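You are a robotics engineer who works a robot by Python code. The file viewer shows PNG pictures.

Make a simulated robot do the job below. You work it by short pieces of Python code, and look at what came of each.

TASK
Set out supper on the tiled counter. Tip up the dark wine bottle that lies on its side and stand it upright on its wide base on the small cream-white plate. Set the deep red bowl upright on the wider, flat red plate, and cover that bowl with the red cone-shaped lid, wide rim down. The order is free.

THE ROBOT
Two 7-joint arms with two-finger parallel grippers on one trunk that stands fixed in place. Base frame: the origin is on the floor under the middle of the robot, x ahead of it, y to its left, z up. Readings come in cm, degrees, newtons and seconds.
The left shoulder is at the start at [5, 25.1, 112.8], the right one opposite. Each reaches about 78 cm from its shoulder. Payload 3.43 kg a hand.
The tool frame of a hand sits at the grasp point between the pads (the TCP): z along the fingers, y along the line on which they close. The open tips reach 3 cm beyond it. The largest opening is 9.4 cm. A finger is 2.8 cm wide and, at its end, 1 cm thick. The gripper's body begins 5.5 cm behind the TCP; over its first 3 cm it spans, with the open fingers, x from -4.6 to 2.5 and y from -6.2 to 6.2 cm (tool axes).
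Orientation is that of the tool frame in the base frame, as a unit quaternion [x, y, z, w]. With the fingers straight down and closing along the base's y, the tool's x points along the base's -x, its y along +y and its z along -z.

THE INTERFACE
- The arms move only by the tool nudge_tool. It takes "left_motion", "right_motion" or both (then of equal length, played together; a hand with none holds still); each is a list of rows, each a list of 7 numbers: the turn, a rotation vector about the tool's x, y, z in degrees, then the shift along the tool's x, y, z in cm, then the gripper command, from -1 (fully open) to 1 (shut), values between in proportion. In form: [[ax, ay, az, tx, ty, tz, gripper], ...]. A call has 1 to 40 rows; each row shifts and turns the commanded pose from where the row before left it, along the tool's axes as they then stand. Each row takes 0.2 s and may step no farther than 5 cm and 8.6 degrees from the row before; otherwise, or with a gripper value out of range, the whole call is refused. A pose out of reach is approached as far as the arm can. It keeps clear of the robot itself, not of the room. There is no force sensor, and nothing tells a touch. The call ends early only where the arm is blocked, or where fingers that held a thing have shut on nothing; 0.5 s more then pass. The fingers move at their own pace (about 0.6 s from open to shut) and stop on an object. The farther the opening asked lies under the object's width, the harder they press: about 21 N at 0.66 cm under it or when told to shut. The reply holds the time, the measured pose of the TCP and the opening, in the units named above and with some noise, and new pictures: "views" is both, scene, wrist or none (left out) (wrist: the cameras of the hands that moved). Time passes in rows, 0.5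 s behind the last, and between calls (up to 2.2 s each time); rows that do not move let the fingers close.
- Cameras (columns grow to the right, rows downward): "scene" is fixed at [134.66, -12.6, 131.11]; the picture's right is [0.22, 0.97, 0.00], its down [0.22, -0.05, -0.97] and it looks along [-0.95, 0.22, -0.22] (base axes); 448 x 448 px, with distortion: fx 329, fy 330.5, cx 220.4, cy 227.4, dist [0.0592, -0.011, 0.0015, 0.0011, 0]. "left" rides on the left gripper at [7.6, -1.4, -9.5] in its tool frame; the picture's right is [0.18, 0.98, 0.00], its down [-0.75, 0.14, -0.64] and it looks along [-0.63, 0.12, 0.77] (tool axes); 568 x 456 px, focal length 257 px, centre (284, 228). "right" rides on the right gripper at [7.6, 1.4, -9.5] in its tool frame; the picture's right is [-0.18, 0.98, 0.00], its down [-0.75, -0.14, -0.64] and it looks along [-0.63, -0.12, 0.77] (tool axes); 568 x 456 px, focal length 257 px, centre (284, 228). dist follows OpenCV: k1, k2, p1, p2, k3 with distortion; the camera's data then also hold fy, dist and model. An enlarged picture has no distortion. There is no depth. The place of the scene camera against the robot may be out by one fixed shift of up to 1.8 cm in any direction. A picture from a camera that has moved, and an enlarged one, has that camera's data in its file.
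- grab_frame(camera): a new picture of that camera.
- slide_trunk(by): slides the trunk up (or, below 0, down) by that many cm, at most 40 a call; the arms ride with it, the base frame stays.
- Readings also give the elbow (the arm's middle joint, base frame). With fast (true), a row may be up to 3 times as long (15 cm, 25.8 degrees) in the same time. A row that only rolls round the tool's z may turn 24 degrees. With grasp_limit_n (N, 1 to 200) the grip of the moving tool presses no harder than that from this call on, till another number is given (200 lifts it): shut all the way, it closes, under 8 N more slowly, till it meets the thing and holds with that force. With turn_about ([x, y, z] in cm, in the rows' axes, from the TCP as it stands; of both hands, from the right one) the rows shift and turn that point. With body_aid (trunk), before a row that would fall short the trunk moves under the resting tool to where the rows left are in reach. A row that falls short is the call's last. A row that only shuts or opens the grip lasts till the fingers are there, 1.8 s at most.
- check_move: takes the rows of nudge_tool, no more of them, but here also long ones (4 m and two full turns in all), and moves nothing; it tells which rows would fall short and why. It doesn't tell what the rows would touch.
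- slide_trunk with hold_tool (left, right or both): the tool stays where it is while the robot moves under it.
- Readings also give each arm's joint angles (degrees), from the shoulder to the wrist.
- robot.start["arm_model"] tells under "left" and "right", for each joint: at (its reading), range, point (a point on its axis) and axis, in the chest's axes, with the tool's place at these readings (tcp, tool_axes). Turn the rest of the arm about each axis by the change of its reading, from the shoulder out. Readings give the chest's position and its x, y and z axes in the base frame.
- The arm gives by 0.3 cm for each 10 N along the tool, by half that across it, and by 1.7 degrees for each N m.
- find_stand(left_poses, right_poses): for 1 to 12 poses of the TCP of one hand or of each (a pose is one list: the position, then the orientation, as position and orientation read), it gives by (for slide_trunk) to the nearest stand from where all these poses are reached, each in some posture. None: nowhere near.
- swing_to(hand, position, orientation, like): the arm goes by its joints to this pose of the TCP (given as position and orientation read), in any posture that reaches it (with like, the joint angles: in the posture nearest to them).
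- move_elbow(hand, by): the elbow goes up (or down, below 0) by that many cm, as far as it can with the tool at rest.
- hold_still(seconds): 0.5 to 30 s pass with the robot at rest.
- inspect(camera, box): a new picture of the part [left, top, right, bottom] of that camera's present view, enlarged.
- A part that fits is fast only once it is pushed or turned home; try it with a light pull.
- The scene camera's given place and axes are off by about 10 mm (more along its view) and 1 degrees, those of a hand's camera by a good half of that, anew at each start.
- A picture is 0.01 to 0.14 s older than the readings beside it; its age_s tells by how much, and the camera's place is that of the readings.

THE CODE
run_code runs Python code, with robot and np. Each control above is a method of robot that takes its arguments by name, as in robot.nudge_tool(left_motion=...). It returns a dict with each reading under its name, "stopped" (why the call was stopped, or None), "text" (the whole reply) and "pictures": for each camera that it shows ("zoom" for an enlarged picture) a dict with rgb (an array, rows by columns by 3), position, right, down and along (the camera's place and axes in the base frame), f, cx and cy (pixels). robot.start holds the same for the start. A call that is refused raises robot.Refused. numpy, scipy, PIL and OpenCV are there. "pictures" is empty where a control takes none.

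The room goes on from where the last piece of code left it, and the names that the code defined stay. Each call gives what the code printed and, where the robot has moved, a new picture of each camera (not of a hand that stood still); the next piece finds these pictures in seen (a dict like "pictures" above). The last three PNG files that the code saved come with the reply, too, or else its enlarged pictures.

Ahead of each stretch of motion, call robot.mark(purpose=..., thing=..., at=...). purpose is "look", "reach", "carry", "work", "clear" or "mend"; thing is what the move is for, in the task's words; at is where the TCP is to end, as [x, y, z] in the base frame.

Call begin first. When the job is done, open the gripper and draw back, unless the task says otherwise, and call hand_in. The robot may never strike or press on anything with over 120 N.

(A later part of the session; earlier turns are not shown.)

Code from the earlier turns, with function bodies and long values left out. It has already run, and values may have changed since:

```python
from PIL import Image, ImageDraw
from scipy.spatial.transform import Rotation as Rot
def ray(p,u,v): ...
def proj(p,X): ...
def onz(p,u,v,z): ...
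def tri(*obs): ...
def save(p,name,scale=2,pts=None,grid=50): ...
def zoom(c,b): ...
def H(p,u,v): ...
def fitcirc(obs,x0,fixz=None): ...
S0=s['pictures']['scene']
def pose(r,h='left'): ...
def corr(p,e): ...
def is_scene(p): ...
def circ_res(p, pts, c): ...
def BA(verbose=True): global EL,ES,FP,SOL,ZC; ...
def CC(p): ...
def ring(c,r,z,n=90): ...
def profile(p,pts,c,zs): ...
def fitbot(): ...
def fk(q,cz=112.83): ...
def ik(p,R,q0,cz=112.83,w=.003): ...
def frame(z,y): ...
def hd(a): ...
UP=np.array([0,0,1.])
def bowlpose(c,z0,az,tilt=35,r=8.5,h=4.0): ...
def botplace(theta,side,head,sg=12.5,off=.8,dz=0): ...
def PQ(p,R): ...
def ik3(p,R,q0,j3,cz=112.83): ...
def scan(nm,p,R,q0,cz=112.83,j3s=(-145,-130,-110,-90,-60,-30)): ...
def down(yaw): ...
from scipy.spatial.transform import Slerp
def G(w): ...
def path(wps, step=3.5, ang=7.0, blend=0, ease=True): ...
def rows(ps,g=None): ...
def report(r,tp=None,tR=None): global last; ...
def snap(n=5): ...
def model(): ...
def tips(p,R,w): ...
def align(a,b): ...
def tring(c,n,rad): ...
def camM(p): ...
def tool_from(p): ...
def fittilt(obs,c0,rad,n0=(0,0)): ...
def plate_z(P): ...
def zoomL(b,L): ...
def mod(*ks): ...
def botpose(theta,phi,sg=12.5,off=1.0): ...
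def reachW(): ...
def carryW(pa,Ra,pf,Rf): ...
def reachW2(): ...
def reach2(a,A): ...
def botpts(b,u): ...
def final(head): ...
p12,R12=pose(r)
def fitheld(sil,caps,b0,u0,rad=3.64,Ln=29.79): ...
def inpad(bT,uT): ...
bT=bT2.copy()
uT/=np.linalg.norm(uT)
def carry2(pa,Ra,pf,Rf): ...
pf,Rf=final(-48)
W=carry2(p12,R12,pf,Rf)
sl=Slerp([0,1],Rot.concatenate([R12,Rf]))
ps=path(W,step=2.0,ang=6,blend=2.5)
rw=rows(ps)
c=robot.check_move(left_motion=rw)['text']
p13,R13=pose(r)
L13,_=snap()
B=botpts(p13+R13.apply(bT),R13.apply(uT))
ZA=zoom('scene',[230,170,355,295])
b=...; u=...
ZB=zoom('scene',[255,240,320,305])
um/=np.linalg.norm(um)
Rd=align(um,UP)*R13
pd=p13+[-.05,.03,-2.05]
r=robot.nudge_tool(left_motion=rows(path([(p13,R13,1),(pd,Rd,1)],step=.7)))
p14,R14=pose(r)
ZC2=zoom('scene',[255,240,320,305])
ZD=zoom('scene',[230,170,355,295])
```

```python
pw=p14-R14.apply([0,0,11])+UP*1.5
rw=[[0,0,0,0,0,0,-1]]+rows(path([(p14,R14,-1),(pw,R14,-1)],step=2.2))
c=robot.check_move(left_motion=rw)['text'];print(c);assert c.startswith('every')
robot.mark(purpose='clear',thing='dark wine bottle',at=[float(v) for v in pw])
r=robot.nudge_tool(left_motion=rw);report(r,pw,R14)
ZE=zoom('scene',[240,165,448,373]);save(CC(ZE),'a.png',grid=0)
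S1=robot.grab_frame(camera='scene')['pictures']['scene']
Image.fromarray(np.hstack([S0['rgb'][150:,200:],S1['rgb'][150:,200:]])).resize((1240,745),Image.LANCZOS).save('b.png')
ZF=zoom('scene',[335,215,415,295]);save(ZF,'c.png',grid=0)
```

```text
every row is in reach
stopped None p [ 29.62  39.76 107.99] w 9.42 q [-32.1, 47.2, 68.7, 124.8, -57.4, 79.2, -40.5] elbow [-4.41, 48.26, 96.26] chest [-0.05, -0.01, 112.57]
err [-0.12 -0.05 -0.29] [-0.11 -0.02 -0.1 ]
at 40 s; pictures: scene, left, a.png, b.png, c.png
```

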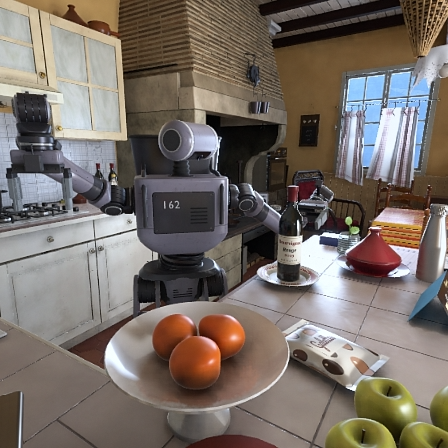

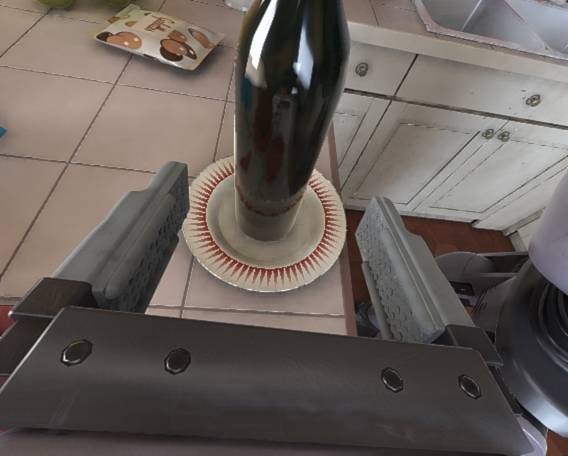

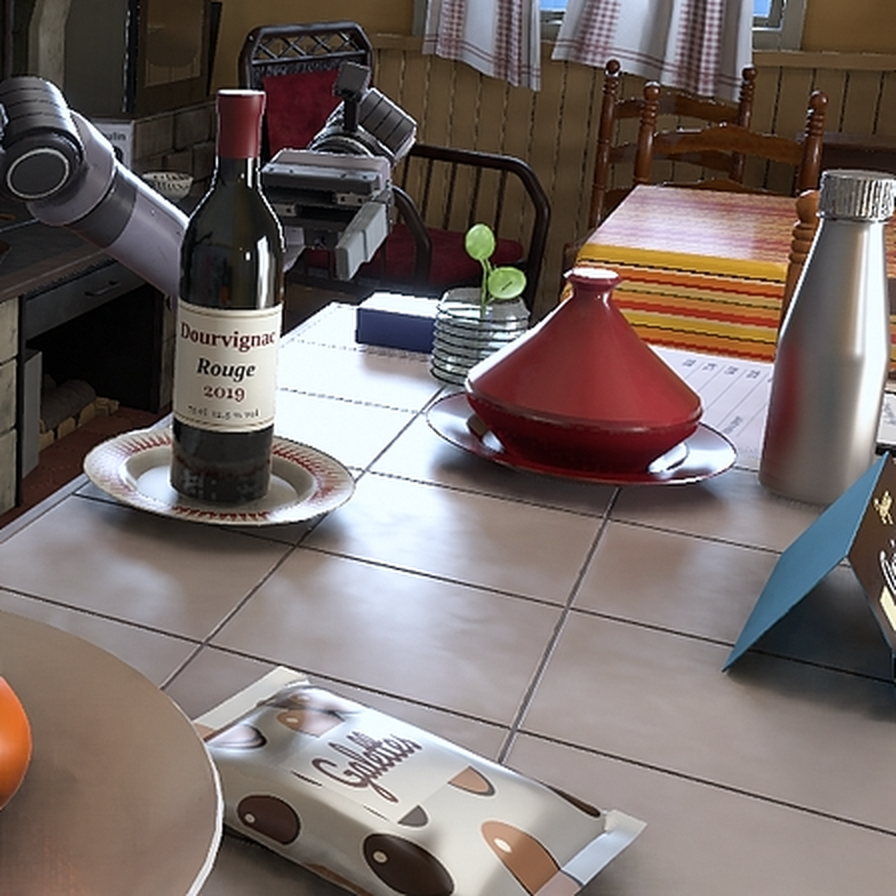

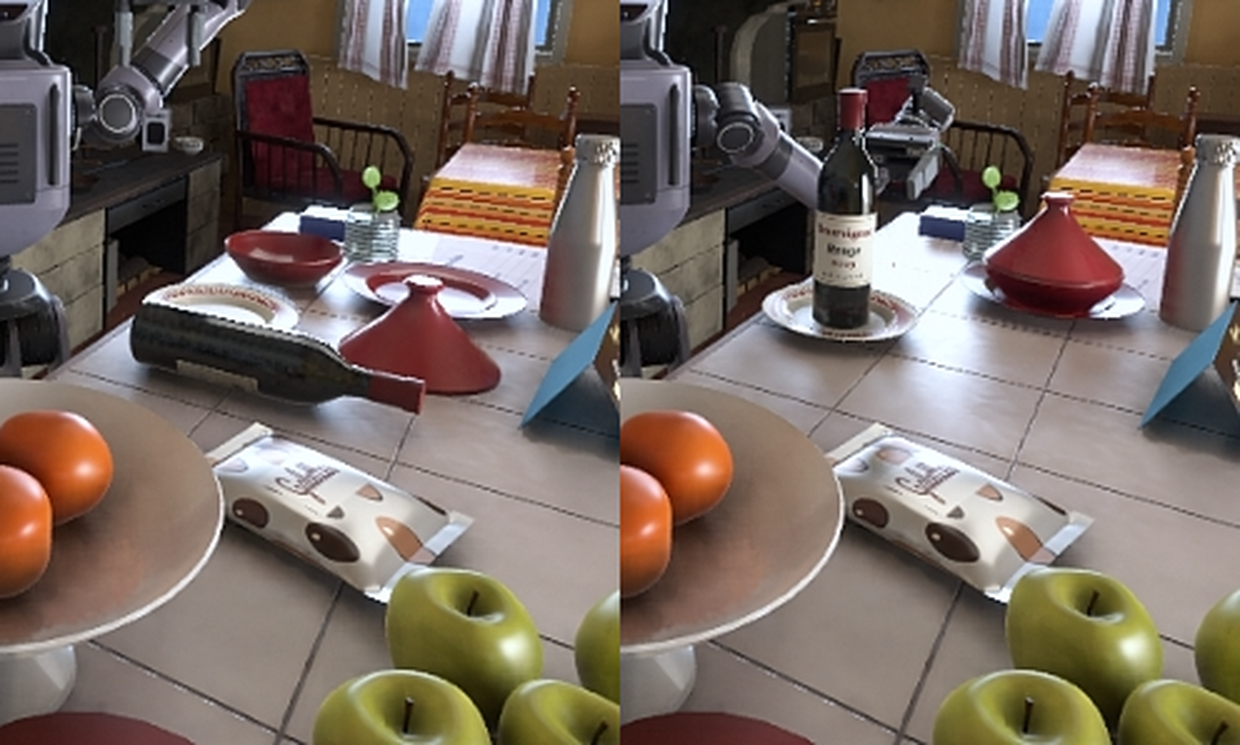

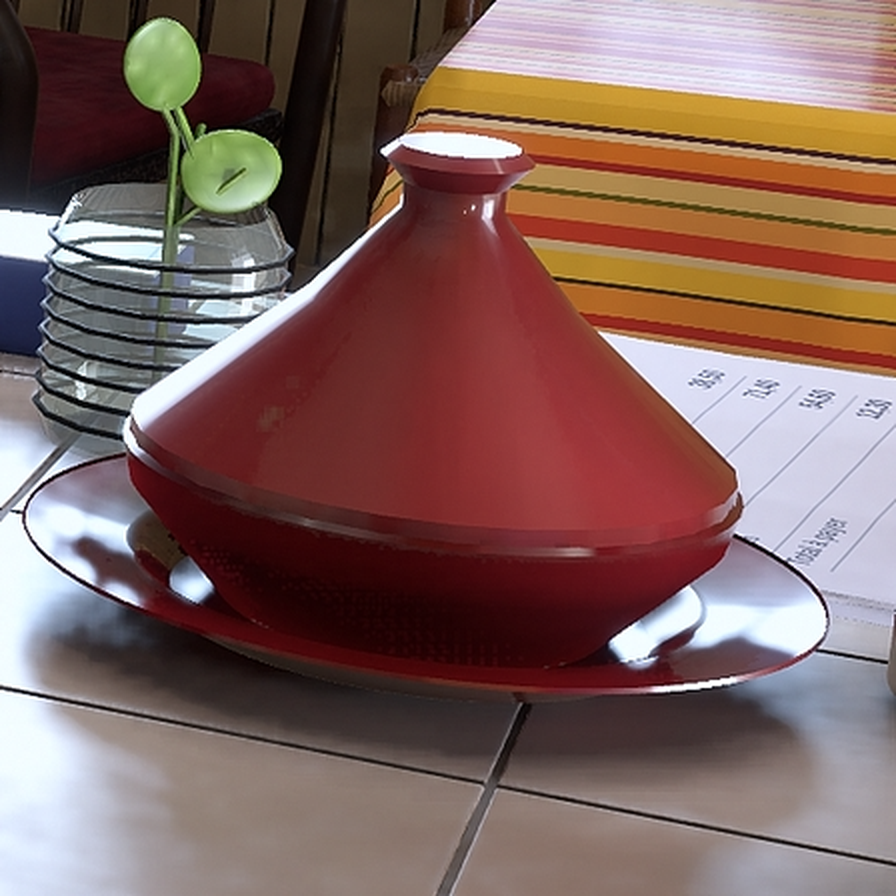

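Request:
hand_in()

```text
Handed in.
```

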